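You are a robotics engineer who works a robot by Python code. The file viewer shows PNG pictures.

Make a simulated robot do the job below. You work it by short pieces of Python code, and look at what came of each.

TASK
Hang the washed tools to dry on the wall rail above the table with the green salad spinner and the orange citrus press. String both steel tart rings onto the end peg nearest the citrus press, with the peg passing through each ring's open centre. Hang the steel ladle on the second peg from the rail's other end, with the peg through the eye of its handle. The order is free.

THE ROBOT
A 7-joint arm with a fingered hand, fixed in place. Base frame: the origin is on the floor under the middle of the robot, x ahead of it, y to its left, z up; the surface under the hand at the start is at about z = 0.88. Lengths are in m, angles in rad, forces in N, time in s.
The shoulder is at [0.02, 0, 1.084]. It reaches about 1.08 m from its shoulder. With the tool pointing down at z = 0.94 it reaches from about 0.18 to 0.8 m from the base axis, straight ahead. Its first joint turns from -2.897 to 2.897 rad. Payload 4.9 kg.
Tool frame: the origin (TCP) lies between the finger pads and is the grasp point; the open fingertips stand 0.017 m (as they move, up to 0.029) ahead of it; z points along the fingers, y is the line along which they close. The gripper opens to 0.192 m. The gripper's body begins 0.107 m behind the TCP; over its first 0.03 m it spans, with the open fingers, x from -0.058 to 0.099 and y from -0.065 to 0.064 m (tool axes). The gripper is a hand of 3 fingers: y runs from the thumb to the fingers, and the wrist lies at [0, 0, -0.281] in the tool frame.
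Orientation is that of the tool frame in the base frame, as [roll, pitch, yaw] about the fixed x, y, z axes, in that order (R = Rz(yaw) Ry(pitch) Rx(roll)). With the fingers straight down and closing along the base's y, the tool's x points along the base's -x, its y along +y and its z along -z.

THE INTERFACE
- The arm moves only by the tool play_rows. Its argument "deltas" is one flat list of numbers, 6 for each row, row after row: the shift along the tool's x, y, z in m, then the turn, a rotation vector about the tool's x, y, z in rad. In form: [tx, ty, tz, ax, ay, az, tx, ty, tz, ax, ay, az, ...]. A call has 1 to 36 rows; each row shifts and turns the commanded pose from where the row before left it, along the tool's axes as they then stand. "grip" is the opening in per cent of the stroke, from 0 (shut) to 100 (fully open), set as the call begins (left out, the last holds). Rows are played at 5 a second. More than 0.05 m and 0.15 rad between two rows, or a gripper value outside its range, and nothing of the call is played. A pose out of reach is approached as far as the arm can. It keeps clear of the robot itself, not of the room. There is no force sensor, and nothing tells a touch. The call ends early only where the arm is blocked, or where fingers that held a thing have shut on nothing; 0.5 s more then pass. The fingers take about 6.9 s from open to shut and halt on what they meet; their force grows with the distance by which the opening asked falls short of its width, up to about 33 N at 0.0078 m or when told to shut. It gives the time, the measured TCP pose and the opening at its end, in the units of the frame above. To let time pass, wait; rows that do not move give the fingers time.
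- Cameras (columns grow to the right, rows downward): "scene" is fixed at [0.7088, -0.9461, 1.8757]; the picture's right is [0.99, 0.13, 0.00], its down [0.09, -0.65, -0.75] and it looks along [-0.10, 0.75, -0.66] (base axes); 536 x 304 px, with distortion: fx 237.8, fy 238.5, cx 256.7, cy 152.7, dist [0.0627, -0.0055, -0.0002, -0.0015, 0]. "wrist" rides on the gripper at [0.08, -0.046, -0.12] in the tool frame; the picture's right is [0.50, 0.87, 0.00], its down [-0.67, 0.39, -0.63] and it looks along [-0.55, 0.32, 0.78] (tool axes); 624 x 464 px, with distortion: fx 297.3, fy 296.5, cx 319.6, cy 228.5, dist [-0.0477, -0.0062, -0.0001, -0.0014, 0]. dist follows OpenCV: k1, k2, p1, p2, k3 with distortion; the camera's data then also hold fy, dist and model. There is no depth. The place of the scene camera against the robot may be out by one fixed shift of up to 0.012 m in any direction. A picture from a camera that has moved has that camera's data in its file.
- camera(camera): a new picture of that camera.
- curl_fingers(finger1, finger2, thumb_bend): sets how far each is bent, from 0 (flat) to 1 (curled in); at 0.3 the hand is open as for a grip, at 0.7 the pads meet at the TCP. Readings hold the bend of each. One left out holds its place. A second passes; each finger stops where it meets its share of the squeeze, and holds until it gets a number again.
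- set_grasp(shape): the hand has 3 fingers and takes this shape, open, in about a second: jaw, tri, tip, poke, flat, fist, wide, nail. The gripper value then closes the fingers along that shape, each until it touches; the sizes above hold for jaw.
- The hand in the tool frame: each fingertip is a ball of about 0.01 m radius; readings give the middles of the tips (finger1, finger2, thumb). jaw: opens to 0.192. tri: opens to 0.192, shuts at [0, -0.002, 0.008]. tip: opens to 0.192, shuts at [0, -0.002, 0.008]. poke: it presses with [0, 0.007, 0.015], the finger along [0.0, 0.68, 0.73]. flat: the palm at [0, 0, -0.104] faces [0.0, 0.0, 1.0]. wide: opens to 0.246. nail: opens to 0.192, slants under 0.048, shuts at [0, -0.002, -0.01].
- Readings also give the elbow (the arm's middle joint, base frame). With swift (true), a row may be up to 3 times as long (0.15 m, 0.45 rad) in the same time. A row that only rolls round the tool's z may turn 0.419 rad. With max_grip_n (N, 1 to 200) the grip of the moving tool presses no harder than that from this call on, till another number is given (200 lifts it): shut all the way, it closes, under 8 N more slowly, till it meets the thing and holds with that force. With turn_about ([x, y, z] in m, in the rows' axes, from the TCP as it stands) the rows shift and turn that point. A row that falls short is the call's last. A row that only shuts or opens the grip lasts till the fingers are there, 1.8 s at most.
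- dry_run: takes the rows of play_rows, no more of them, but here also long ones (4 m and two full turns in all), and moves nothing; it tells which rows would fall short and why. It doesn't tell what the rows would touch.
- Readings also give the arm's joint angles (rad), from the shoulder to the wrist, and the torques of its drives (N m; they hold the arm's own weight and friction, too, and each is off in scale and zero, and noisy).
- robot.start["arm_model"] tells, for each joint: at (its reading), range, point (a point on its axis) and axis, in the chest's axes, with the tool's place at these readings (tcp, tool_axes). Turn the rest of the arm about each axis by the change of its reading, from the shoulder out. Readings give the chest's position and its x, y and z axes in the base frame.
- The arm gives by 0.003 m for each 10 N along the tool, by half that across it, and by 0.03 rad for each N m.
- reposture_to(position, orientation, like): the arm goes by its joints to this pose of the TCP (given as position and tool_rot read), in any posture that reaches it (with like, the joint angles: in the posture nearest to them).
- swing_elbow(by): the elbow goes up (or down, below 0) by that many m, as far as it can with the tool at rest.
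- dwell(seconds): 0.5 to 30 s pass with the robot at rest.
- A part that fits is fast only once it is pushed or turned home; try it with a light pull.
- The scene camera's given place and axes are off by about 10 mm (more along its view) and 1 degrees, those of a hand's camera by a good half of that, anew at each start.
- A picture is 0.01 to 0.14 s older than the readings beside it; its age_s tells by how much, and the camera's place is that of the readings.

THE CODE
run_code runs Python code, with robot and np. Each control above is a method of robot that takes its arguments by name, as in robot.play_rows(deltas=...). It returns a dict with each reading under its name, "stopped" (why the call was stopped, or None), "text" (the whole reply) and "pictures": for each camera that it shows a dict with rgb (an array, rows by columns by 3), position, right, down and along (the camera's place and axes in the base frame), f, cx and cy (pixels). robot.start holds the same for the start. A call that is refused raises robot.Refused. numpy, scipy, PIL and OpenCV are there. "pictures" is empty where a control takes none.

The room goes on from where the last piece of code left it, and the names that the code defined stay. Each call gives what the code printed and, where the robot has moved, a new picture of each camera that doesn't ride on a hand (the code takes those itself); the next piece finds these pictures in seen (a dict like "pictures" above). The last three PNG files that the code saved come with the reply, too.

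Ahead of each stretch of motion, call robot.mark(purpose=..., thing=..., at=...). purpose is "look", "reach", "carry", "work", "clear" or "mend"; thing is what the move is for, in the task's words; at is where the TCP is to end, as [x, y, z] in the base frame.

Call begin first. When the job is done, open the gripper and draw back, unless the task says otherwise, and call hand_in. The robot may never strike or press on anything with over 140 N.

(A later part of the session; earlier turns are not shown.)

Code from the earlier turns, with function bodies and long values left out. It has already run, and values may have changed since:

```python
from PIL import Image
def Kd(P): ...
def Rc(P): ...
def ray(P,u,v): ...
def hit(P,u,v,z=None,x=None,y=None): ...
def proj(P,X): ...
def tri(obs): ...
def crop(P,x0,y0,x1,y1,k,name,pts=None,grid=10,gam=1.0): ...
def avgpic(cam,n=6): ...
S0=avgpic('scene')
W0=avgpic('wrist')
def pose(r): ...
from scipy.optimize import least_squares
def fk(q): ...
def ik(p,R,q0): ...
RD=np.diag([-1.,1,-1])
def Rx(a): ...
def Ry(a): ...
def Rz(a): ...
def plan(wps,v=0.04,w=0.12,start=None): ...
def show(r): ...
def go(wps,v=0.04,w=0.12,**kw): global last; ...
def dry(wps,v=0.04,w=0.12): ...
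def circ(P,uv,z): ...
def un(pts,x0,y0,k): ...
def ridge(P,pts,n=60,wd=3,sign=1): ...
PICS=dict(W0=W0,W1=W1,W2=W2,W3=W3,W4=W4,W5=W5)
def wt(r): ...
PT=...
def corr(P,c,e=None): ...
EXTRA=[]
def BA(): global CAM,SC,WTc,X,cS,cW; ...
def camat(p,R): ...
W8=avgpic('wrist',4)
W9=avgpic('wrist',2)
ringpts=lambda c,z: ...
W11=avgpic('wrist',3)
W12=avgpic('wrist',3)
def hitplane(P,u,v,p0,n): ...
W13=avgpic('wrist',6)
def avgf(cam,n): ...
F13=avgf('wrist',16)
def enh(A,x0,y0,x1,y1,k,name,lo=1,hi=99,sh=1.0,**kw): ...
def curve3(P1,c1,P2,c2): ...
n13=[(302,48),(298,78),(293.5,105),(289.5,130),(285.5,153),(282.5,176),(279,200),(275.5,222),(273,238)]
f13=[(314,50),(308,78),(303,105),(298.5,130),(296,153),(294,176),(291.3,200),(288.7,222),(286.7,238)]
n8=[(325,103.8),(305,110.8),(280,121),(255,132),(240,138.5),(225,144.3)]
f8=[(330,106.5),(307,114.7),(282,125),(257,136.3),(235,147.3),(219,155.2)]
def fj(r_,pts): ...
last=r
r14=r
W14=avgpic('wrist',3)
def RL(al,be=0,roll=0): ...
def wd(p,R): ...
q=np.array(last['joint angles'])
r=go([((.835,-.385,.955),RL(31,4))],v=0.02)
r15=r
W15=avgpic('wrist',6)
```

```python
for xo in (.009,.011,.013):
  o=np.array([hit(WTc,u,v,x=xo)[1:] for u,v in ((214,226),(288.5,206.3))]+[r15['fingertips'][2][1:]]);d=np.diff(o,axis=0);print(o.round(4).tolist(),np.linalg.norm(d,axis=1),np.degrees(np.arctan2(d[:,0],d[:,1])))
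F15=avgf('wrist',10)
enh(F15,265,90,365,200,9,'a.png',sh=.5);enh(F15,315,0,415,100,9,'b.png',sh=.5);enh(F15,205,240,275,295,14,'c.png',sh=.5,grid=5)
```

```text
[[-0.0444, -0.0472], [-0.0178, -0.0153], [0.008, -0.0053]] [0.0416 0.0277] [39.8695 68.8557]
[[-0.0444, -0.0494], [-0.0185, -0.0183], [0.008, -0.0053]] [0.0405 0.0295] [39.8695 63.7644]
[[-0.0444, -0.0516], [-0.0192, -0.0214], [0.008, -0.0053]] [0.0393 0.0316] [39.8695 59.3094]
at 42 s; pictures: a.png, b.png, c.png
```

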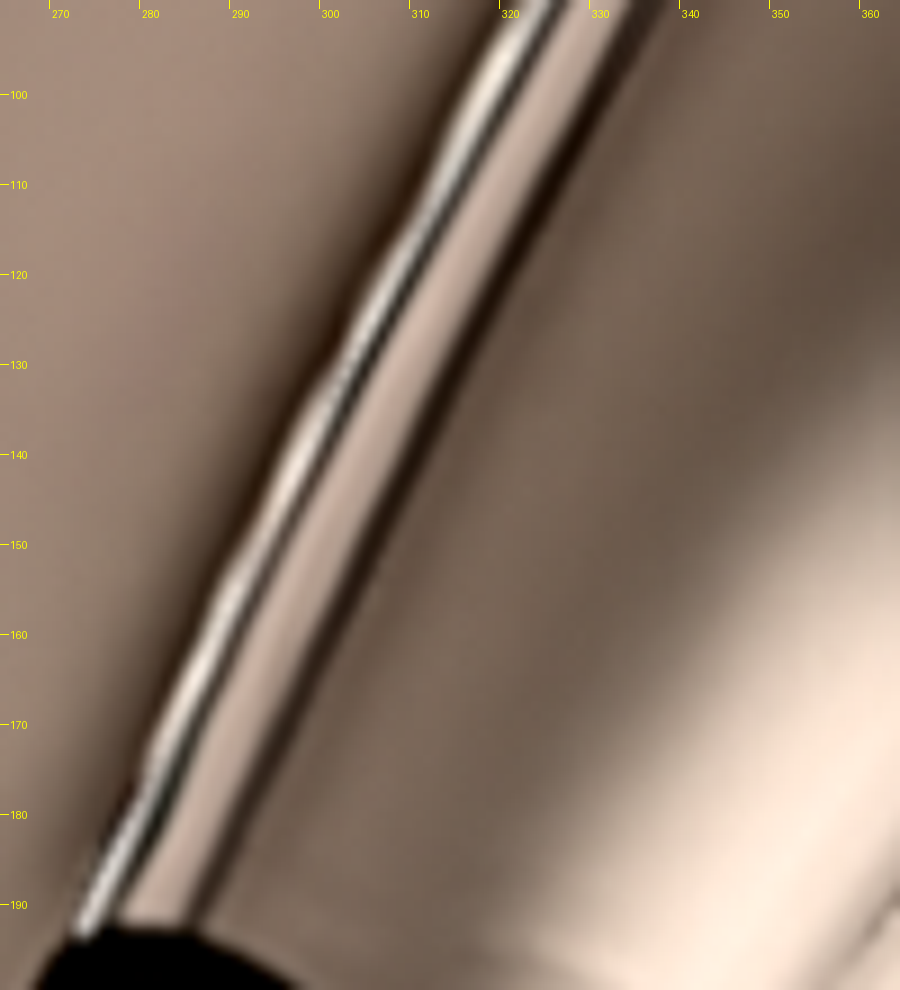

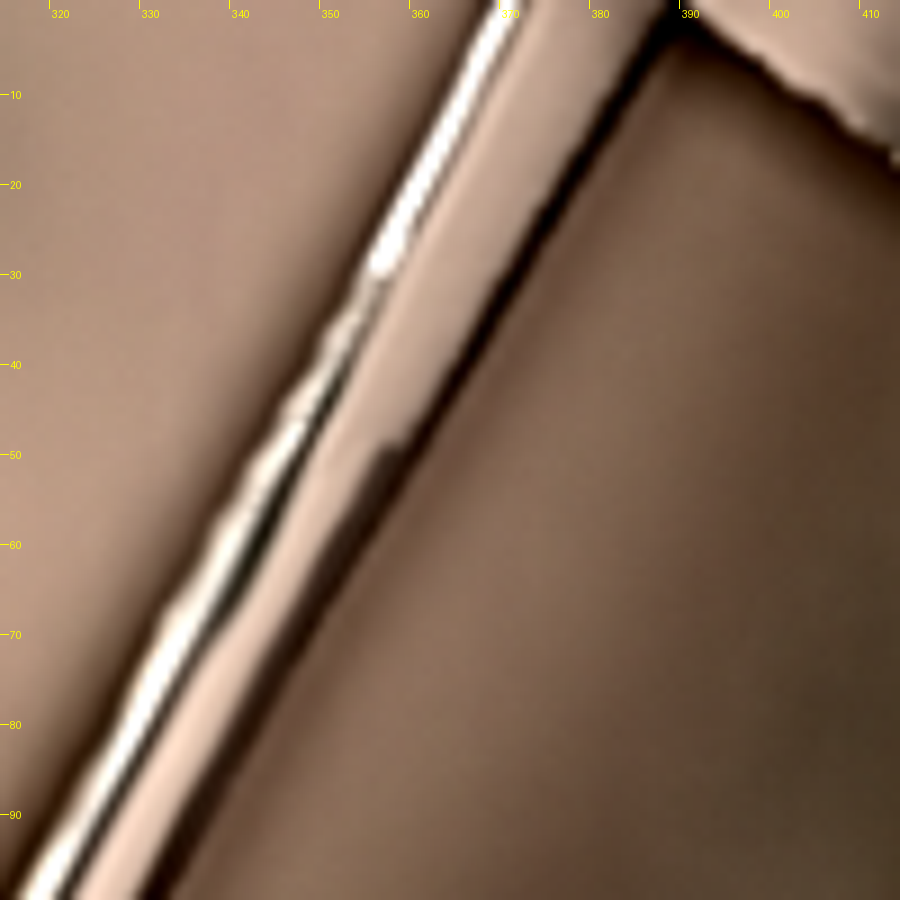

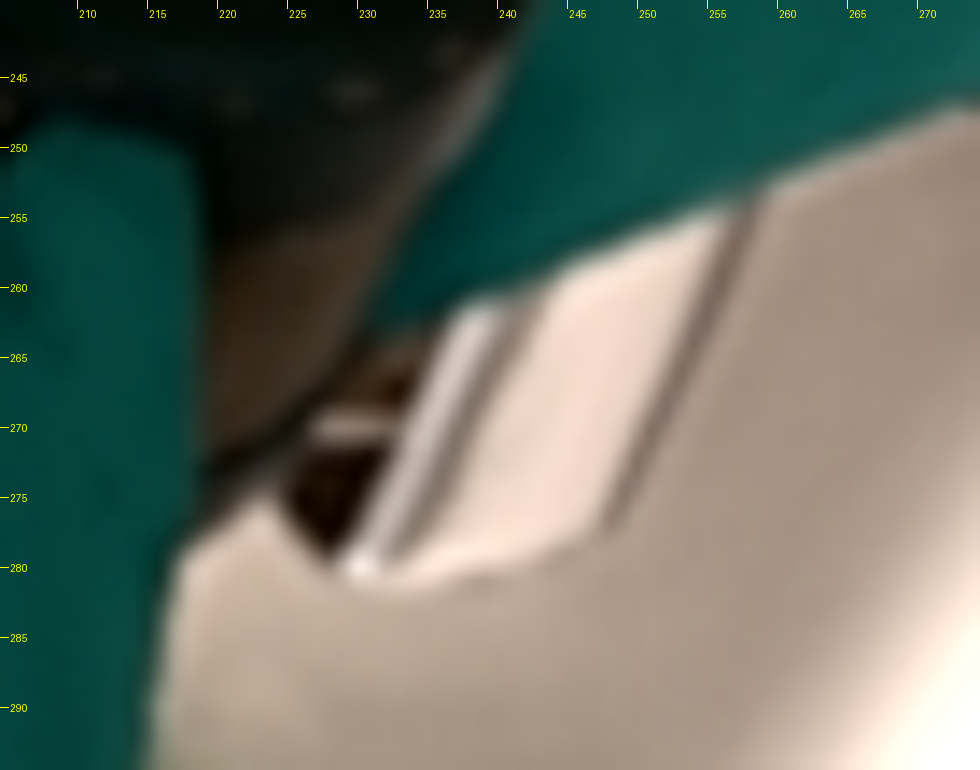

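```python
def mont(items,name,k=12,h=14):
    ims=[]
    for P,u,v in items:
        x0,y0=int(round(u))-h,int(round(v))-h;crop(P,x0,y0,x0+2*h,y0+2*h,k,'/tmp/t.bmp',[(u,v)],grid=5);ims.append(np.array(Image.open('/tmp/t.bmp')))
    while len(ims)%4:ims.append(0*ims[0])
    Image.fromarray(np.vstack([np.hstack(ims[i:i+4]) for i in range(0,len(ims),4)])).save(name)
mont([(W8,236,87.5),(W14,189,170.5),(W15,139,150.5),(W8,167,123),(W8,279.5,218),(W13,414,244),(W15,412,302),(S0,284.2,275.6),(W8,306,206),(W13,429,201),(W15,448,257),(W0,121.5,19.5)],'a.png')
def linefind(A,u,v,du,dv,w=4,sign=-1):
    from scipy.ndimage import map_coordinates as mc
    g=np.asarray(A,float).mean(2);d=np.array([du,dv],float);d/=np.linalg.norm(d);n=np.array([-d[1],d[0]]);s=np.linspace(-w,w,81)
    pr=np.mean([mc(g,[v+s*n[1]+t*d[1],u+s*n[0]+t*d[0]],order=3) for t in range(-3,4)],0);pr=pr-np.linspace(pr[0],pr[-1],81)*(sign<0);k=(sign*pr).argmax();return tuple(np.round(np.array([u,v])+s[k]*n,2))
BL=dict(W13=[linefind(F13,u,v,-.34,1) for u,v in((372,127),(358,168),(344,209),(330,250))],W15=[linefind(F15,u,v,-.75,1) for u,v in((455,65),(425,105),(390,153),(355,201))],W8=[linefind(W8['rgb'],u,v,1,-.34) for u,v in((225,182),(260,170),(296,157),(325,148),(440,110))])
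print(BL)
```

```text
{'W13': [(np.float64(372.76), np.float64(127.26)), (np.float64(359.04), np.float64(168.35)), (np.float64(345.61), np.float64(209.55)), (np.float64(331.42), np.float64(250.48))], 'W15': [(np.float64(455.32), np.float64(65.24)), (np.float64(424.92), np.float64(104.94)), (np.float64(390.56), np.float64(153.42)), (np.float64(355.16), np.float64(201.12))], 'W8': [(np.float64(225.13), np.float64(182.38)), (np.float64(260.1), np.float64(170.28)), (np.float64(296.29), np.float64(157.85)), (np.float64(325.06), np.float64(148.19)), (np.float64(439.65), np.float64(108.96))]}
at 42 s; pictures: a.png
```

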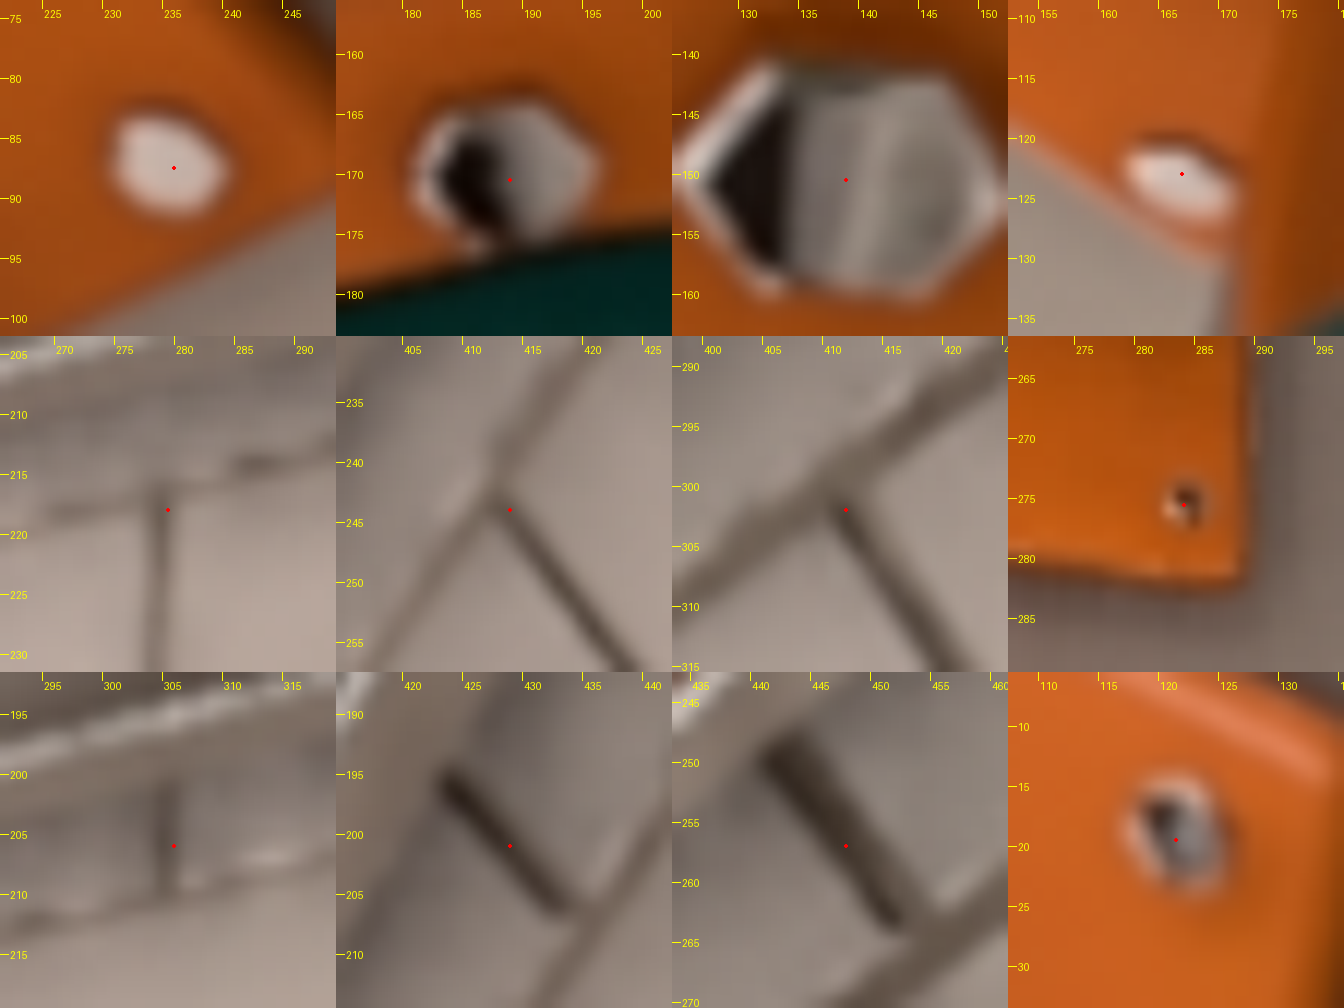

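```python
PICS.update(W8=W8,W13=W13,W15=W15,W11=W11,W12=W12,W9=W9)
PT['boltA']=[('W8',235.6,87.5),('W13',188.7,170),('W15',138.8,150.9)]
PT['boltF']=[('S',284.2,275.6),('W8',166.8,123.5)]
PT['tj1']=[('W8',278.9,216.4),('W13',412.5,242.4),('W15',410.4,300.3)]
PT['tj2']=[('W8',305.4,210.6),('W13',435,207.6),('W15',455.3,265.8)]
PT['endN']=[('S',307,277.3),('W13',272.2,245.3),('W15',230,280.2)]
PT['endF']=[('S',311.7,277.3),('W13',285.7,242.3),('W15',247.8,277.3)]
PT['p4tip']=[('S',335.0,115),('W5',311,169.9),('W11',316.2,193.8),('W12',319.5,313)]
PT['railtop']=[('S',372,121.5),('W5',265.5,160.3),('W6',236.5,239.3)]
def bl(C,X,T):
    xs=np.array([hit(C[c],u,v,z=.8800)[0] for c in BL for u,v in BL[c]]);return (xs-xs.mean())/.003
EXTRA.append(bl)
EXTRA.append(lambda C,X,T:np.r_[(X['tj1']-X['tj2'])[[0,2]]/.0007])
import time;t0=time.time();BA();print(time.time()-t0)
C8,C13,C15=CAM['W8'],CAM['W13'],CAM['W15']
for z in (.875,.88,.885):print(z,np.array([hit(CAM[c],u,v,z=z)[0] for c in BL for u,v in BL[c]]))
# strip centre lines (midway between outer edges)
c15=[(378,2),(363,28),(351.5,48),(339.5,69),(327,93),(315.5,114),(304,137),(292,163),(281.5,187)]
n15=[(367,2),(355,28),(344,48),(331.8,69),(319,93),(309.3,114),(297,137),(284.8,163),(274.6,187)]
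f15=[(390,2),(374,28),(361.5,48),(348.5,69),(335,93),(324,114),(312,137),(300,163),(290,187)]
c15=(np.array(n15)+f15)/2
c8=(np.array(n8)-[.4,1.1]+f8)/2;c13=(np.array(n13)-[1.2,0]+f13)/2
cs=(np.array([(308.9,224),(308.5,232),(307.6,241),(307.4,247),(306.8,255),(306.6,267),(306.5,276)])+[(311.6,224),(311.1,232),(311.4,241),(311.5,247),(311.6,255),(312,267),(312.2,276)])/2
print(curve3(C15,c15,C8,c8));print(curve3(C15,c15,C13,c13));print(curve3(C15,c15,SC,cs))
for z in (.885,.89): print([ (round(hit(C15,*a,z=z)[1],3),round(hit(C15,*a,z=z)[0],4),round(hit(C15,*b,z=z)[0]-hit(C15,*a,z=z)[0],4)) for a,b in zip(n15,f15)])
```

```text
cost 25.100954403634358 308 cS [-0.0069  0.0047  0.0064 -0.0035  0.0059  0.0051] cW [ 0.0045  0.0056 -0.0092  0.0169 -0.0065  0.0089] rings [ 0.4383 -0.0712  0.38   -0.2115  0.3844 -0.0653  0.0408  0.9014 -0.003 ]
p4tip [ 0.8809 -0.2111  1.4208] [[0.2, -0.1], [-0.4, -0.0], [0.2, 0.1], [0.0, -0.1]]
p4base [ 0.9784 -0.2114  1.418 ] [[-0.1, -0.3], [0.2, 0.1], [-0.2, -0.1]]
p2tip [0.8802 0.0273 1.4207] [[0.2, 0.1], [-0.3, 0.1]]
p2base [0.9777 0.0271 1.4179] [[-0.1, 0.0], [0.0, -0.0]]
p1base [0.9793 0.1472 1.418 ] [[-0.2, -0.3], [-0.1, -0.2]]
railtop [ 0.9825 -0.27    1.439 ] [[0.1, 0.5], [0.8, 0.3], [-0.3, -0.0]]
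railbot [ 0.985  -0.2712  1.3997] [[0.0, -0.1], [-0.0, -0.0]]
tc [0.2855 0.4503 0.8874] [[0.0, -0.0], [-0.0, -0.0]]
bs [0.9677 0.4596 0.9715] [[0.1, -0.2], [-0.1, -0.1]]
p3tip [ 0.8808 -0.0922  1.4208] [[0.2, -0.2], [0.3, -0.0]]
p4low [ 0.8809 -0.2111  1.4164] [[-0.5, -0.2], [0.1, -0.0]]
boltA [ 0.7599 -0.398   0.8979] [[0.1, -0.0], [0.1, -0.2], [-0.1, 0.1]]
boltF [ 0.7584 -0.547   0.8984] [[0.0, -0.0], [-0.0, -0.0]]
tj1 [ 0.9896 -0.483   0.9913] [[0.1, 0.4], [-0.4, 0.1], [0.1, -0.2]]
tj2 [ 0.9896 -0.4203  0.9912] [[-0.0, -0.3], [0.2, 0.4], [0.0, -0.2]]
endN [ 0.8435 -0.5431  0.9023] [[-0.2, -0.0], [0.5, 0.1], [-0.2, -0.1]]
endF [ 0.8616 -0.5414  0.9036] [[-0.1, 0.1], [-0.1, -0.3], [0.1, 0.2]]
9.570778131484985
0.875 [0.9705 0.9707 0.9719 0.9715 0.9727 0.9713 0.973  0.973  0.9736 0.9734
 0.9732 0.9735 0.9704]
0.88 [0.966  0.9663 0.9674 0.967  0.9656 0.9642 0.9659 0.9659 0.9676 0.9675
 0.9673 0.9675 0.9645]
0.885 [0.9616 0.9618 0.9629 0.9625 0.9585 0.9572 0.9588 0.9588 0.9616 0.9615
 0.9613 0.9615 0.9585]
[[ 0.8657 -0.2944  0.8857  0.8049]
 [ 0.8792 -0.3107  0.8688  0.0217]
 [ 0.8763 -0.3233  0.871   0.0507]
 [ 0.8711 -0.3364  0.8758  0.0591]
 [ 0.8685 -0.3527  0.878   0.0439]
 [ 0.8699 -0.3697  0.8762  0.0189]
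 [ 0.8654 -0.3864  0.8812  0.0179]
 [ 0.8678 -0.4125  0.879   0.051 ]
 [ 0.8753 -0.4454  0.8718  0.0141]]
[[ 0.8646 -0.2944  0.887   2.9538]
 [ 0.8686 -0.3089  0.8818  0.0937]
 [ 0.8684 -0.3212  0.8807  0.1813]
 [ 0.8693 -0.3357  0.878   0.1339]
 [ 0.8675 -0.3522  0.8792  0.1067]
 [ 0.865  -0.3666  0.8825  0.1867]
 [ 0.864  -0.3853  0.883   0.0637]
 [ 0.8614 -0.4063  0.887   0.2267]
 [ 0.8594 -0.4268  0.8915  0.0614]]
[[ 0.872  -0.2948  0.878   0.0219]
 [ 0.8704 -0.3092  0.8795  0.0138]
 [ 0.8694 -0.3215  0.8795  0.0379]
 [ 0.8679 -0.3352  0.8798  0.014 ]
 [ 0.8665 -0.3517  0.8805  0.0332]
 [ 0.8654 -0.3668  0.882   0.0375]
 [ 0.8636 -0.385   0.8835  0.0248]
 [ 0.862  -0.4069  0.8862  0.042 ]
 [ 0.8602 -0.4277  0.8905  0.0208]]
[(np.float64(-0.297), np.float64(0.8594), np.float64(0.014)), (np.float64(-0.311), np.float64(0.86), np.float64(0.0121)), (np.float64(-0.322), np.float64(0.8593), np.float64(0.0115)), (np.float64(-0.335), np.float64(0.858), np.float64(0.0114)), (np.float64(-0.351), np.float64(0.8572), np.float64(0.0115)), (np.float64(-0.366), np.float64(0.8575), np.float64(0.0111)), (np.float64(-0.385), np.float64(0.8565), np.float64(0.0119)), (np.float64(-0.408), np.float64(0.8566), np.float64(0.013)), (np.float64(-0.433), np.float64(0.8577), np.float64(0.0142))]
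[(np.float64(-0.297), np.float64(0.8555), np.float64(0.0135)), (np.float64(-0.31), np.float64(0.8561), np.float64(0.0117)), (np.float64(-0.321), np.float64(0.8554), np.float64(0.0111)), (np.float64(-0.334), np.float64(0.8542), np.float64(0.011)), (np.float64(-0.349), np.float64(0.8535), np.float64(0.0111)), (np.float64(-0.364), np.float64(0.8537), np.float64(0.0107)), (np.float64(-0.382), np.float64(0.8528), np.float64(0.0115)), (np.float64(-0.405), np.float64(0.8529), np.float64(0.0126)), (np.float64(-0.428), np.float64(0.8539), np.float64(0.0137))]
at 42 s; pictures: none, as the robot has not moved
```

```python
rim13=un([(125,208),(250,262),(430,312),(640,352),(800,362),(835,350)],260,0,6)
rim15=un([(785,0),(860,52),(935,92),(1000,119),(1040,124),(1056,112),(1035,78),(995,38),(950,2)],0,0,2)
rim8=[(331.5,97),(333,106),(339,125),(345,136),(352.5,149)]
rimS=[(302.6,215.5),(321.6,216),(311.5,222.5)]
def rimres(x):
    n=np.array([x[3],1,x[4]]);n/=np.linalg.norm(n);e1=np.cross(n,[0,0,1]);e1/=np.linalg.norm(e1);e2=np.cross(e1,n);t=np.linspace(0,2*np.pi,1500);C=x[:3]+x[5]*(np.outer(np.cos(t),e1)+np.outer(np.sin(t),e2));o=[]
    for P,uv in((C13,rim13),(C15,rim15),(C8,rim8),(SC,rimS)):
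        pp=proj(P,C);o+=[np.linalg.norm(pp-a,axis=1).min() for a in np.array(uv)]
    return np.array(o),C
s=least_squares(lambda x:rimres(x)[0],[.873,-.285,.925,.06,-.15,.044],x_scale=[.01,.01,.01,.1,.1,.01],diff_step=1e-4);print(s.x,s.fun.round(1));Cr=rimres(s.x)[1];print(Cr[Cr[:,2].argmax()],Cr[Cr[:,2].argmin()])
crop(W15,370,0,560,90,6,'a.png',proj(C15,Cr[::25]))
TH=np.array([-.0005,.008,-.0053]);K1=np.array([.0727,.042,-.054])
q=np.array(last['joint angles'])
for y in(-.378,-.235):
    R=RL(31,2);t=np.array([.866+(y+.37)*.065,y,.901]);p=t-R@TH;qq,e=ik(p,R,q);J=fk(qq)[2]
    ax=(J[5]-J[4]);lat=np.array([np.sin(qq[0]),np.cos(qq[0]),0]);ax-=lat*(ax@lat);F=J[4]+np.outer(np.linspace(0,1,20),ax)
    print(p,'knuckle',p+R@K1,'thumb PIP',p+R@[0,-.0444,-.049],'cam',p+R@[.08,-.046,-.12],e,np.hypot(np.linalg.norm(F[:,:2]-[.645,.085],axis=1)-.175,F[:,2]-1.1).min())
```

```text
[ 0.8711 -0.2837  0.9241  0.0866 -0.1481  0.0426] [0.3 0.1 0.2 0.2 0.3 1.  0.1 0.3 0.1 0.1 1.  0.  0.8 0.2 0.9 0.2 0.6 0.8
 0.5 0.1 0.6 0.6 0.1]
[ 0.8715 -0.2775  0.9662] [ 0.8705 -0.2899  0.882 ]
[ 0.8614 -0.3774  0.8923] knuckle [ 0.8757 -0.3036  0.958 ] thumb PIP [ 0.7984 -0.3716  0.9114] cam [ 0.7673 -0.287   0.969 ] 4.488979166457861e-05 0.15538703109244395
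[ 0.8707 -0.2344  0.8923] knuckle [ 0.885  -0.1606  0.958 ] thumb PIP [ 0.8076 -0.2286  0.9114] cam [ 0.7766 -0.144   0.969 ] 1.8522153057590317e-05 0.07428269029150408
at 42 s; pictures: a.png
```

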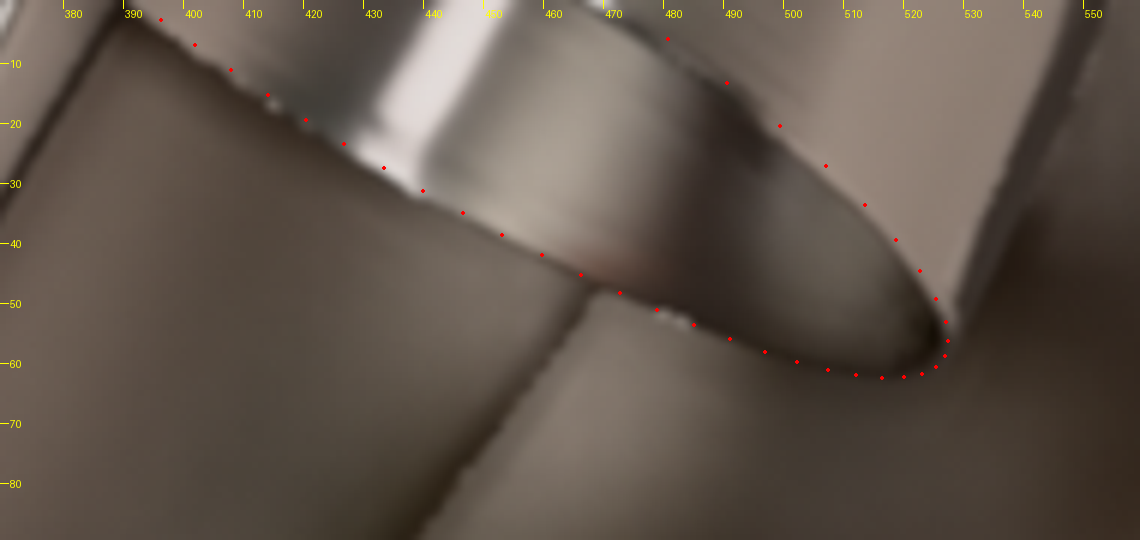

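```python
Rp=RL(31,2)
wps=[((0.858,-0.382,0.915),Rp),((0.8614,-0.3774,0.8930),Rp),((0.8645,-0.32,0.8930),Rp)]
dry(wps,v=0.012)
robot.mark(purpose='work',thing='steel ladle',at=[0.870,-0.234,0.893])
r=go(wps,v=0.012)
r16=r;W16=avgpic('wrist',3);S16=avgpic('scene',3);C16=corr(W16,cW)
crop(W16,0,0,624,464,2,'a.png',grid=50);crop(S16,260,150,345,290,7,'b.png')
```

```text
13 every row is in reach
fingertips at the last pose, as now bent (base frame): [[0.902, -0.265, 0.903], [0.893, -0.379, 0.906], [0.869, -0.32, 0.903]]
t 45.3 stop None p [ 0.8645 -0.32    0.8932] err [0.     0.     0.0002] [-0.0053 -0.0028 -0.0041] open 0.0495 
 tips [[0.056, 0.0326, 0.0084], [-0.0569, 0.0329, 0.0081], [0.0005, 0.0136, -0.0171]] bend [0.47, 0.47, 0.82] 
 q [0.316, 1.11, 0.016, 0.691, 0.126, 0.791, -0.302] tq [0.81, -34.6, -24.92, -15.1, -0.96, -0.65, 0.16]
at 45 s; pictures: scene, a.png, b.png
```

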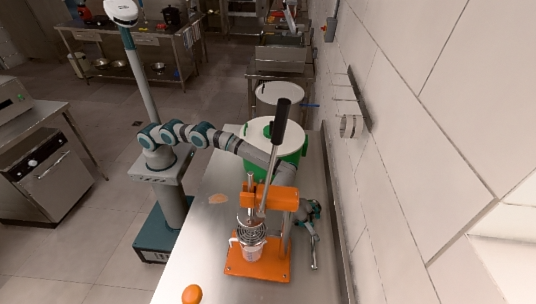

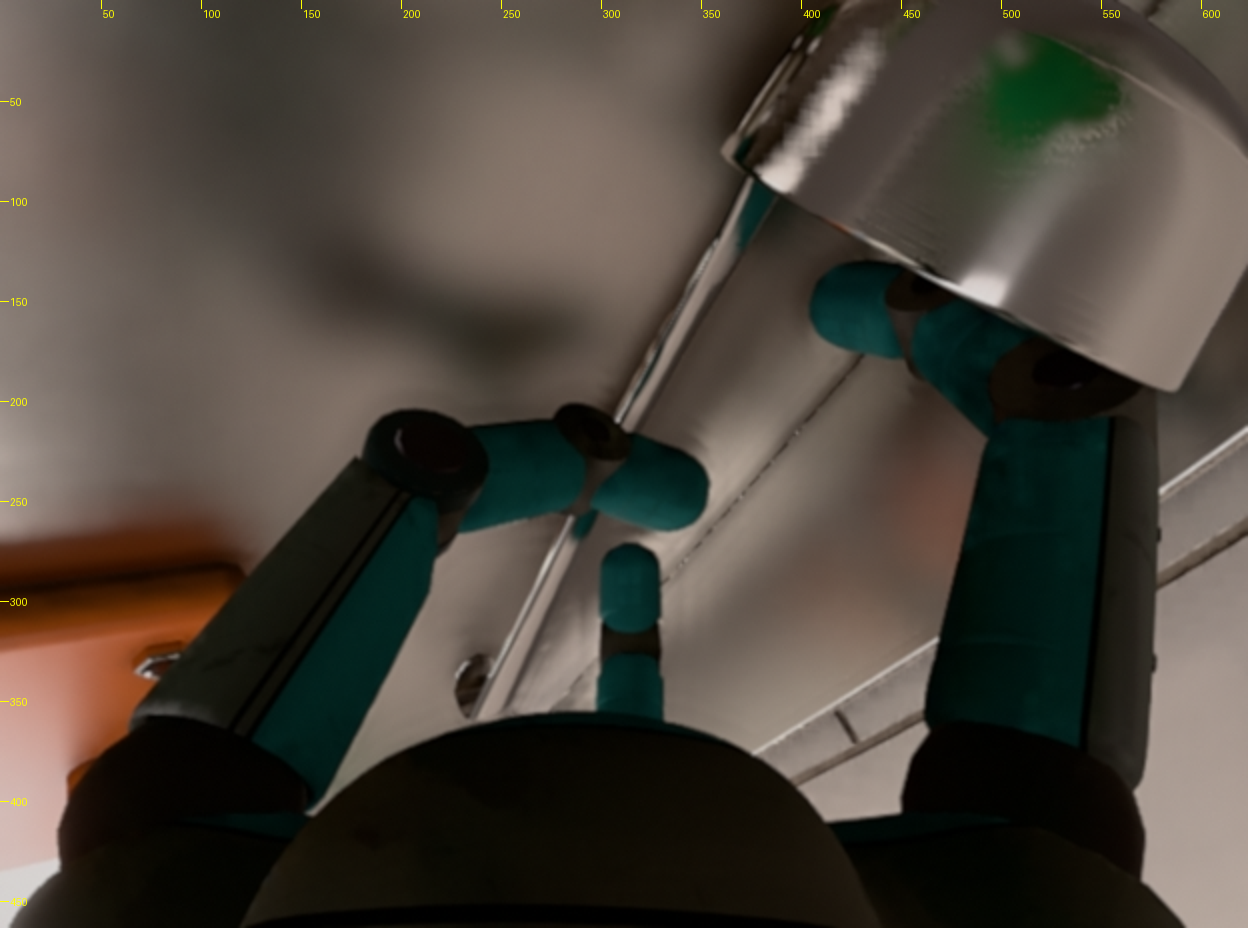

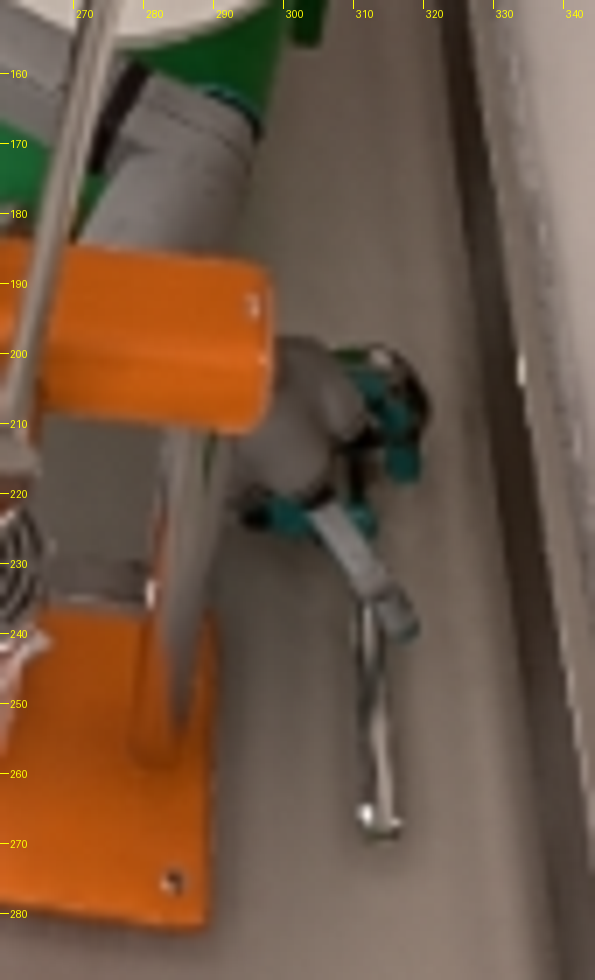

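```python
F16=avgf('wrist',10)
enh(F16,215,300,285,365,14,'a.png',sh=.5,grid=5)
print(hit(SC,313.5,266.3,z=.903),hit(SC,310.6,219,z=.882),hit(SC,311.5,236,z=.887),hit(SC,311.5,207.5,z=.924))
print([hit(C16,u,v,z=z) for u,v,z in((380,93,.882),(350,145,.882),(316,207,.884),(288,262,.888),(246,352,.902))])
print(tri([(C16,229,335),(SC,311,267.5)]))
o=np.array([hit(WTc,u,v,x=.011)[1:] for u,v in ((214,226),(296.5,216))]+[r16['fingertips'][2][1:]]);d=np.diff(o,axis=0);print(o.round(4).tolist(),np.linalg.norm(d,axis=1),np.degrees(np.arctan2(d[:,0],d[:,1])))
o=np.array([hit(WTc,u,v,x=.011)[1:] for u,v in ((138,197),(228,177))]+[r14['fingertips'][2][1:]]);d=np.diff(o,axis=0);print(o.round(4).tolist(),np.linalg.norm(d,axis=1),np.degrees(np.arctan2(d[:,0],d[:,1])))
```

```text
[ 0.8713 -0.4991  0.903 ] [ 0.874  -0.2712  0.882 ] [ 0.873  -0.3612  0.887 ] [ 0.8738 -0.2362  0.924 ]
[array([ 0.8718, -0.2539,  0.882 ]), array([ 0.8727, -0.282 ,  0.882 ]), array([ 0.8732, -0.3242,  0.884 ]), array([ 0.874 , -0.3734,  0.888 ]), array([ 0.8762, -0.4966,  0.902 ])]
(array([ 0.8651, -0.4955,  0.8824]), [array([-0.4,  0. ]), array([ 0.1, -0. ])])
[[-0.0441, -0.0494], [-0.0139, -0.0229], [0.0136, -0.0171]] [0.0402 0.0281] [48.7651 78.0635]
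[[-0.0694, -0.0501], [-0.0473, -0.0168], [-0.0349, 0.01]] [0.04   0.0295] [33.6709 24.7421]
at 45 s; pictures: a.png
```

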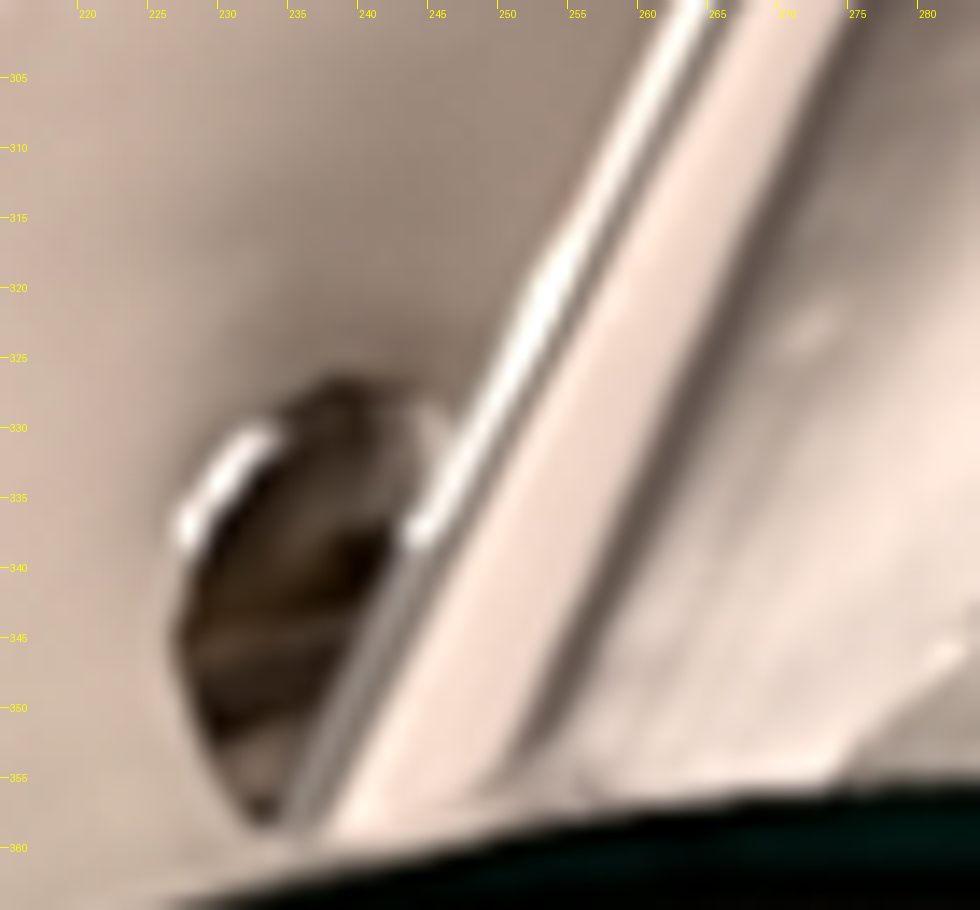

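```python
for uv in((244,338),(238,350),(234,359),(229,353),(226.5,345),(228,337),(233,330),(238,326.5)):print(uv,hit(C16,*uv,x=.866))
t=np.linspace(0,2*np.pi,360)
def rimc(c,yaw): 
    n=np.array([yaw,1,-.148]);n/=np.linalg.norm(n);e1=np.cross(n,[0,0,1]);e1/=np.linalg.norm(e1);e2=np.cross(e1,n);return c+.0426*(np.outer(np.cos(t),e1)+np.outer(np.sin(t),e2))
J1=np.array([[rr*.866,rr*.5,z] for rr,z in((.045,-.109),(.0837,-.054),(.079,-.0125),(.065,.008))]);FP=np.vstack([np.linspace(J1[i],J1[i+1],40) for i in range(3)])
rim16=un([(722,153),(785,194),(870,243),(985,303),(1080,352),(1150,385),(1178,390)],0,0,2)
def rr_(x):
    pp=proj(C16,rimc(np.array([x[0],x[1],.9241]),x[2]));return [np.linalg.norm(pp-a,axis=1).min() for a in np.array(rim16)]+[pp[:,0].min()-360.3,pp[:,0].max()-589]
s=least_squares(rr_,[.873,-.241,-.02],diff_step=1e-3,x_scale=[.01,.01,.1]);print(s.x,np.round(s.fun,1));Cr=rimc(np.array([s.x[0],s.x[1],.9241]),s.x[2])
for dx in(0,-.004,-.008,-.012,-.016):
    for y in np.arange(-.335,-.3,.0005):
        D=np.linalg.norm((np.array([.8645+dx,y,.893])+FP@Rp.T)[:,None]-Cr[None],axis=2)
        if D.min()<.0115:i,j=np.unravel_index(D.argmin(),D.shape);print(dx,round(y,4),i,Cr[j]-[s.x[0],0,0]);break
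```

```text
(244, 338) [ 0.866  -0.4657  0.8991]
(238, 350) [ 0.866  -0.4869  0.901 ]
(234, 359) [ 0.866  -0.5031  0.903 ]
(229, 353) [ 0.866  -0.511   0.8939]
(226.5, 345) [ 0.866  -0.5112  0.8858]
(228, 337) [ 0.866  -0.5009  0.8821]
(233, 330) [ 0.866  -0.4836  0.8832]
(238, 326.5) [ 0.866  -0.4701  0.8863]
[ 0.875  -0.2412 -0.0132] [ 1.4  0.6  0.4  0.9  0.8  0.9  0.4  0.1 -0.3]
0 -0.317 39 [ 0.0042 -0.2349  0.966 ]
-0.004 -0.317 38 [-0.0018 -0.2349  0.9662]
-0.008 -0.3175 38 [-0.0069 -0.2351  0.9657]
-0.012 -0.318 38 [-0.0113 -0.2353  0.9647]
-0.016 -0.319 39 [-0.0149 -0.2355  0.9636]
at 45 s; pictures: none, as the robot has not moved
```

```python
robot.mark(purpose='work',thing='steel ladle',at=[0.859,-0.233,0.893])
r=go([((0.8585,-0.322,0.8930),Rp),((0.859,-0.233,0.8930),Rp)],v=0.011)
r17=r;W17=avgpic('wrist',6);S17=avgpic('scene',4);C17=corr(W17,cW)
crop(W17,0,0,624,464,2,'a.png',grid=50);crop(S17,260,150,345,290,7,'b.png')
```

```text
t 48.0 stop None p [ 0.8608 -0.232   0.8937] err [0.0018 0.001  0.0007] [-0.0053 -0.0028 -0.0041] open 0.0488 
 tips [[0.056, 0.0326, 0.0084], [-0.0569, 0.0329, 0.0081], [-0.0003, 0.0142, -0.0159]] bend [0.47, 0.47, 0.83] 
 q [0.202, 0.918, 0.11, 0.915, 0.051, 0.654, -0.155] tq [1.25, -32.57, -24.39, -14.87, -0.92, -0.64, 0.11]
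at 48 s; pictures: scene, a.png, b.png
```

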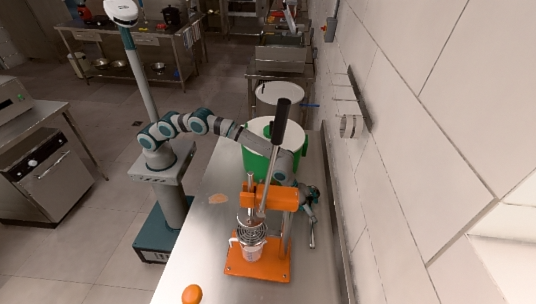

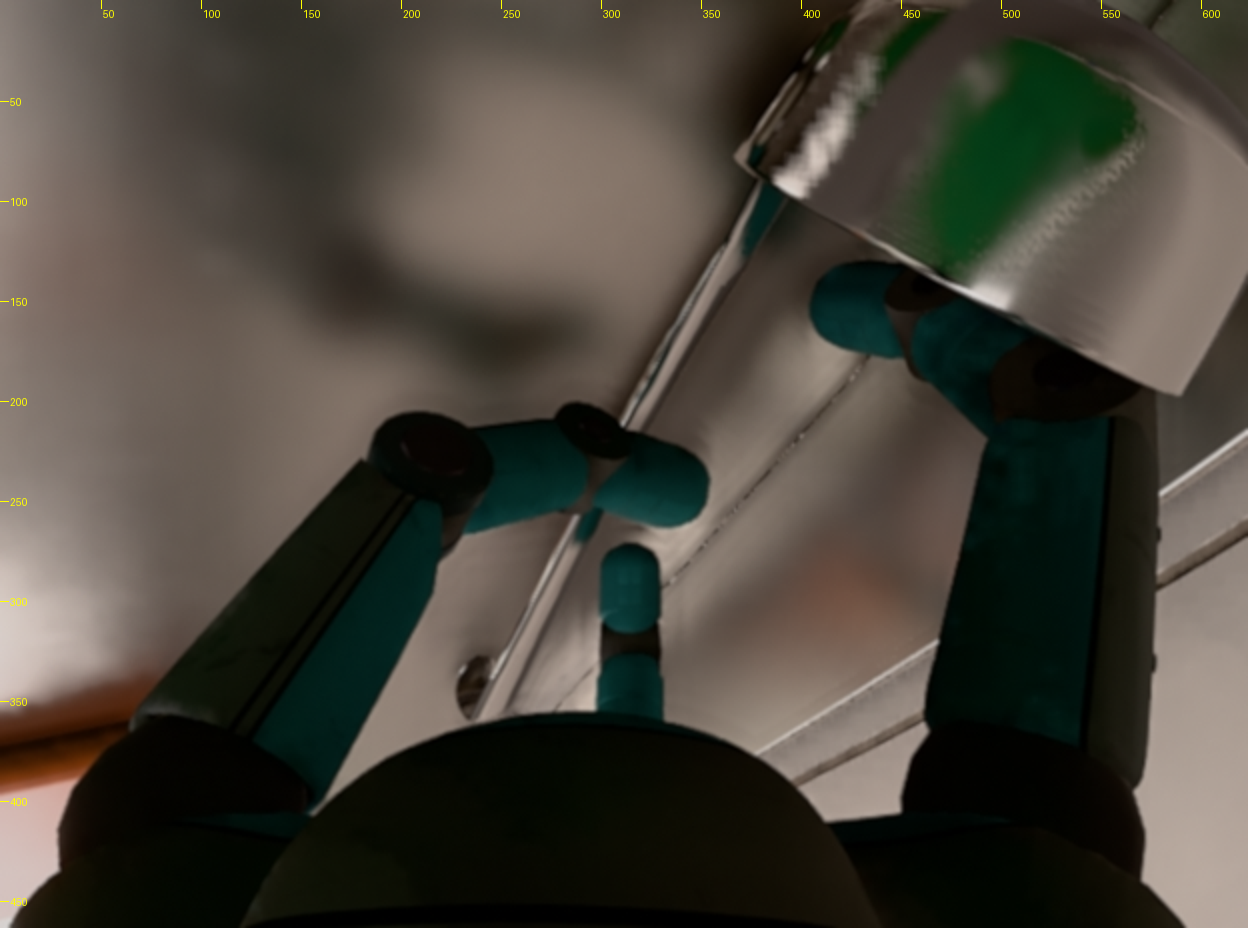

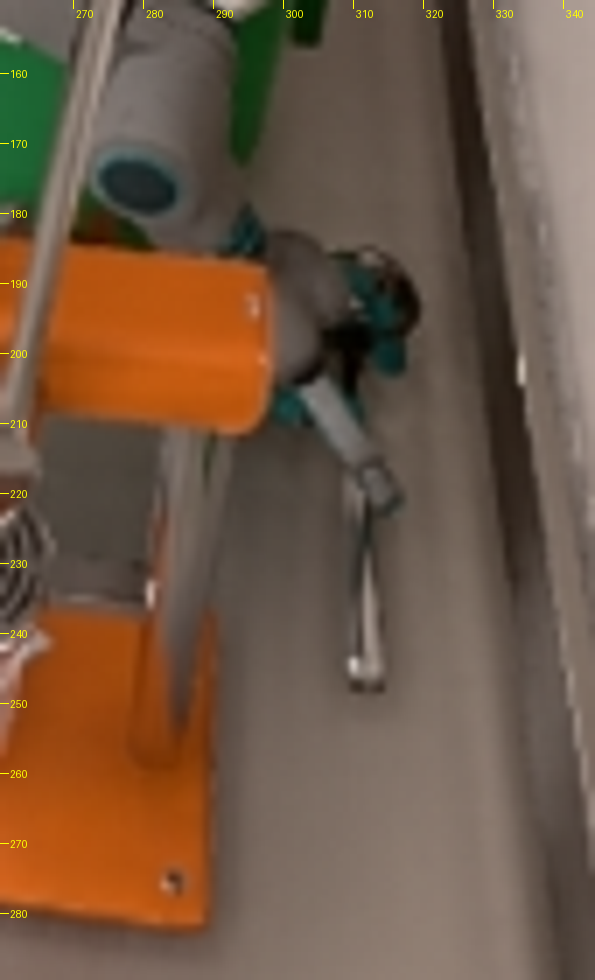

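```python
F17=avgf('wrist',8)
def RP(al,be,yaw=0): return Rz(yaw)@Rx(-be)@Ry(-al)@Rz(-90)@RD
Rg=RP(31,6.5,0.3)
wps=[((0.857,-0.26,0.897),Rp),((0.845,-0.328,0.908),Rg)]
dry(wps+[((0.850,-0.328,0.885),Rg)],v=0.02)
robot.mark(purpose='reach',thing='steel ladle',at=[0.850,-0.328,0.885])
r=go(wps,v=0.02)
r=robot.curl_fingers(finger1=0.38,finger2=0.38,thumb_bend=0.755);last=r;show(r)
r18=r;W18=avgpic('wrist',6);S18=avgpic('scene',4);C18=corr(W18,cW)
crop(W18,0,0,624,464,2,'a.png',grid=50);crop(S18,260,150,345,290,7,'b.png');enh(F17,215,190,345,370,6,'c.png',sh=.5)
```

```text
9 every row is in reach
fingertips at the last pose, as now bent (base frame): [[0.883, -0.271, 0.89], [0.883, -0.383, 0.903], [0.854, -0.326, 0.907]]
t 49.9 stop None p [ 0.8447 -0.3274  0.9079] err [-0.0003  0.0006 -0.0001] [ 0.0034 -0.0005  0.001 ] open 0.05 
 tips [[0.056, 0.0326, 0.0084], [-0.0569, 0.0329, 0.0081], [0.0001, 0.0151, -0.0195]] bend [0.47, 0.47, 0.82] 
 q [0.326, 0.99, 0.068, 0.803, 0.119, 0.738, -0.428] tq [1.29, -33.12, -24.38, -14.92, -1.0, -0.7, 0.13]
t 51.2 stop None p [ 0.8445 -0.3278  0.9076] err [-0.0005  0.0002 -0.0004] [ 0.0054  0.0005 -0.0001] open 0.069 
 tips [[0.074, 0.0426, 0.0072], [-0.0754, 0.0425, 0.0084], [0.0001, 0.0066, -0.0101]] bend [0.39, 0.38, 0.77] 
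 q [0.326, 0.99, 0.068, 0.803, 0.119, 0.738, -0.428] tq [0.96, -33.77, -24.49, -14.69, -0.97, -0.7, 0.11]
at 51 s; pictures: scene, a.png, b.png, c.png
```

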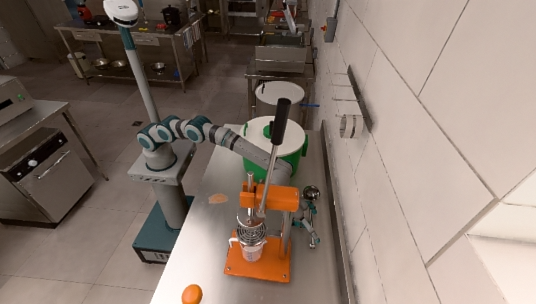

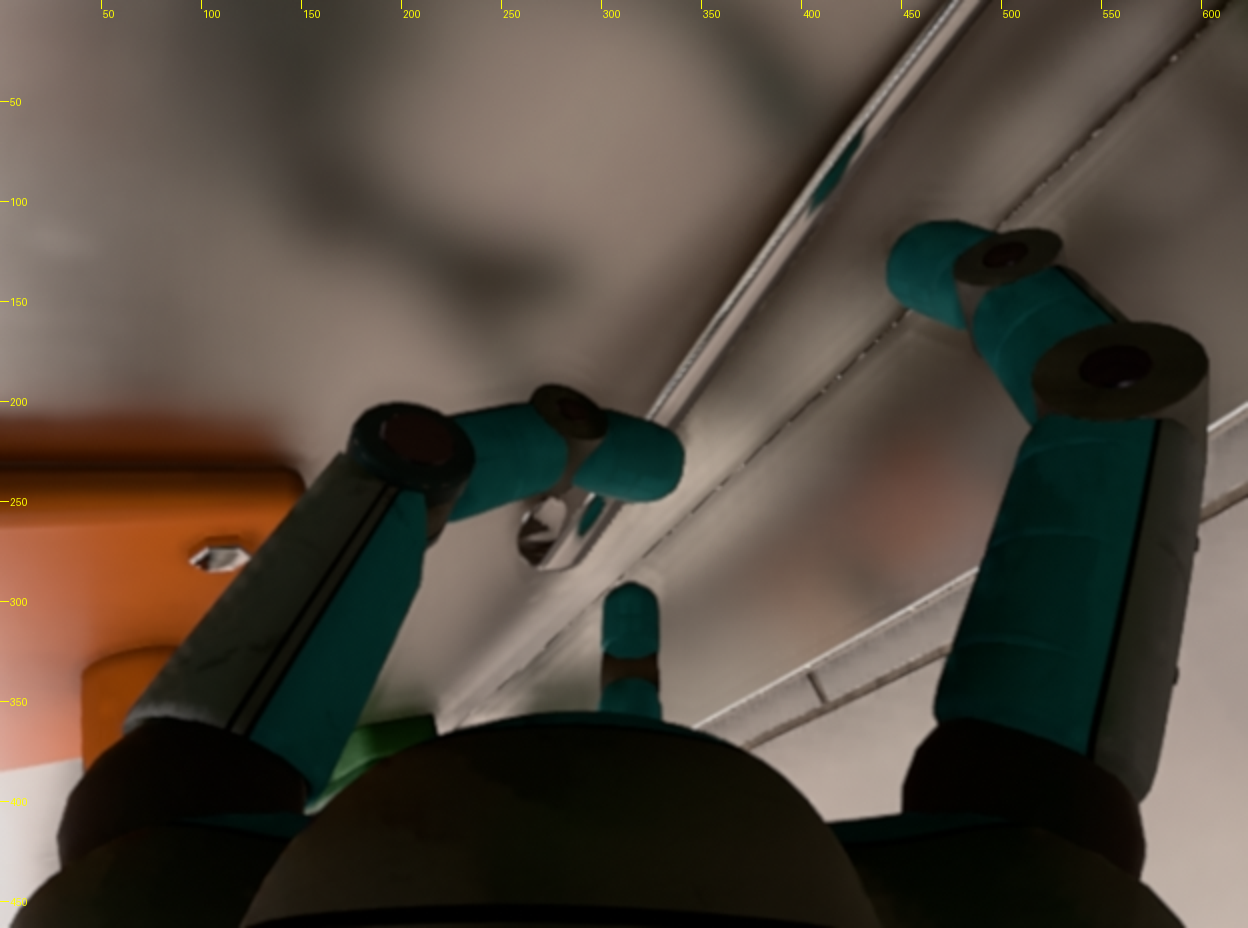

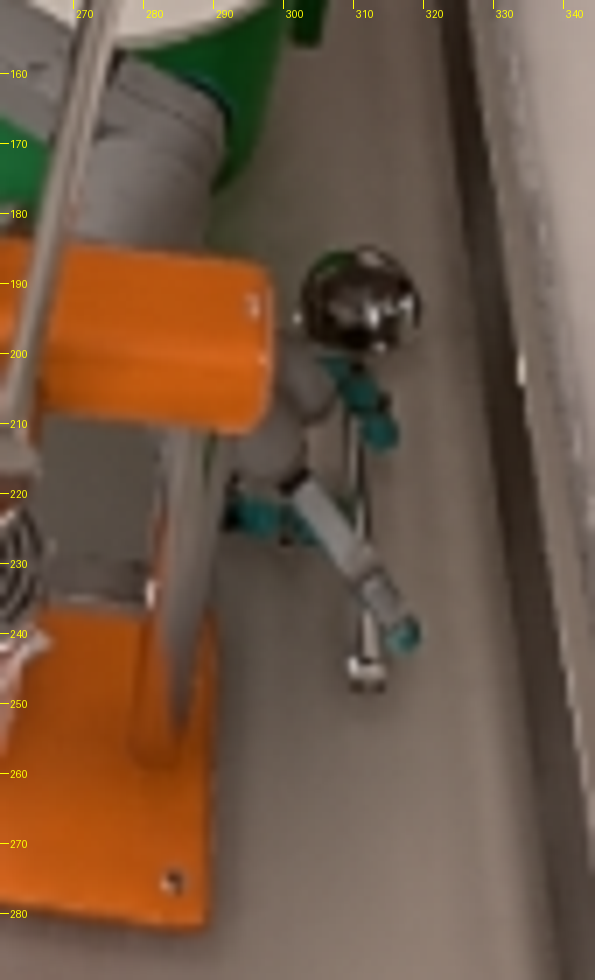

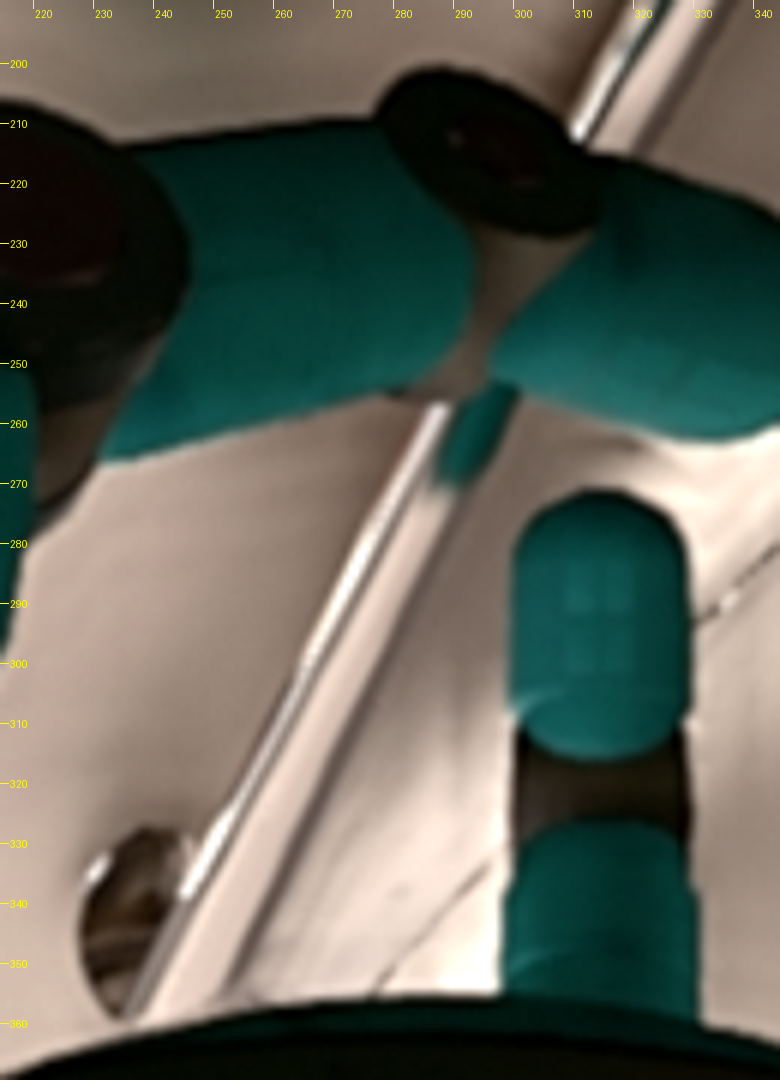

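```python
F18=avgf('wrist',8)
enh(F18,315,90,425,220,8,'a.png',sh=.5);enh(F18,245,235,320,295,14,'b.png',sh=.5,grid=5)
enh(np.mean([S17['rgb']],0),298,215,324,255,24,'c.png',grid=5,sh=.3)
o=np.array([hit(WTc,u,v,x=.011)[1:] for u,v in ((207,220),(285,205.5))]+[r18['fingertips'][2][1:]]);d=np.diff(o,axis=0);print(o.round(4).tolist(),np.linalg.norm(d,axis=1),np.degrees(np.arctan2(d[:,0],d[:,1])))
print(hit(SC,311.8,244.7,z=.903),hit(SC,310.9,192.8,z=.924),hit(SC,309.7,210,z=.883))
```

```text
[[-0.0471, -0.0478], [-0.0199, -0.0189], [0.0066, -0.0101]] [0.0396 0.028 ] [43.1483 71.6257]
[ 0.8694 -0.4105  0.903 ] [ 0.8751 -0.1472  0.924 ] [ 0.8719 -0.2214  0.883 ]
at 51 s; pictures: a.png, b.png, c.png
```

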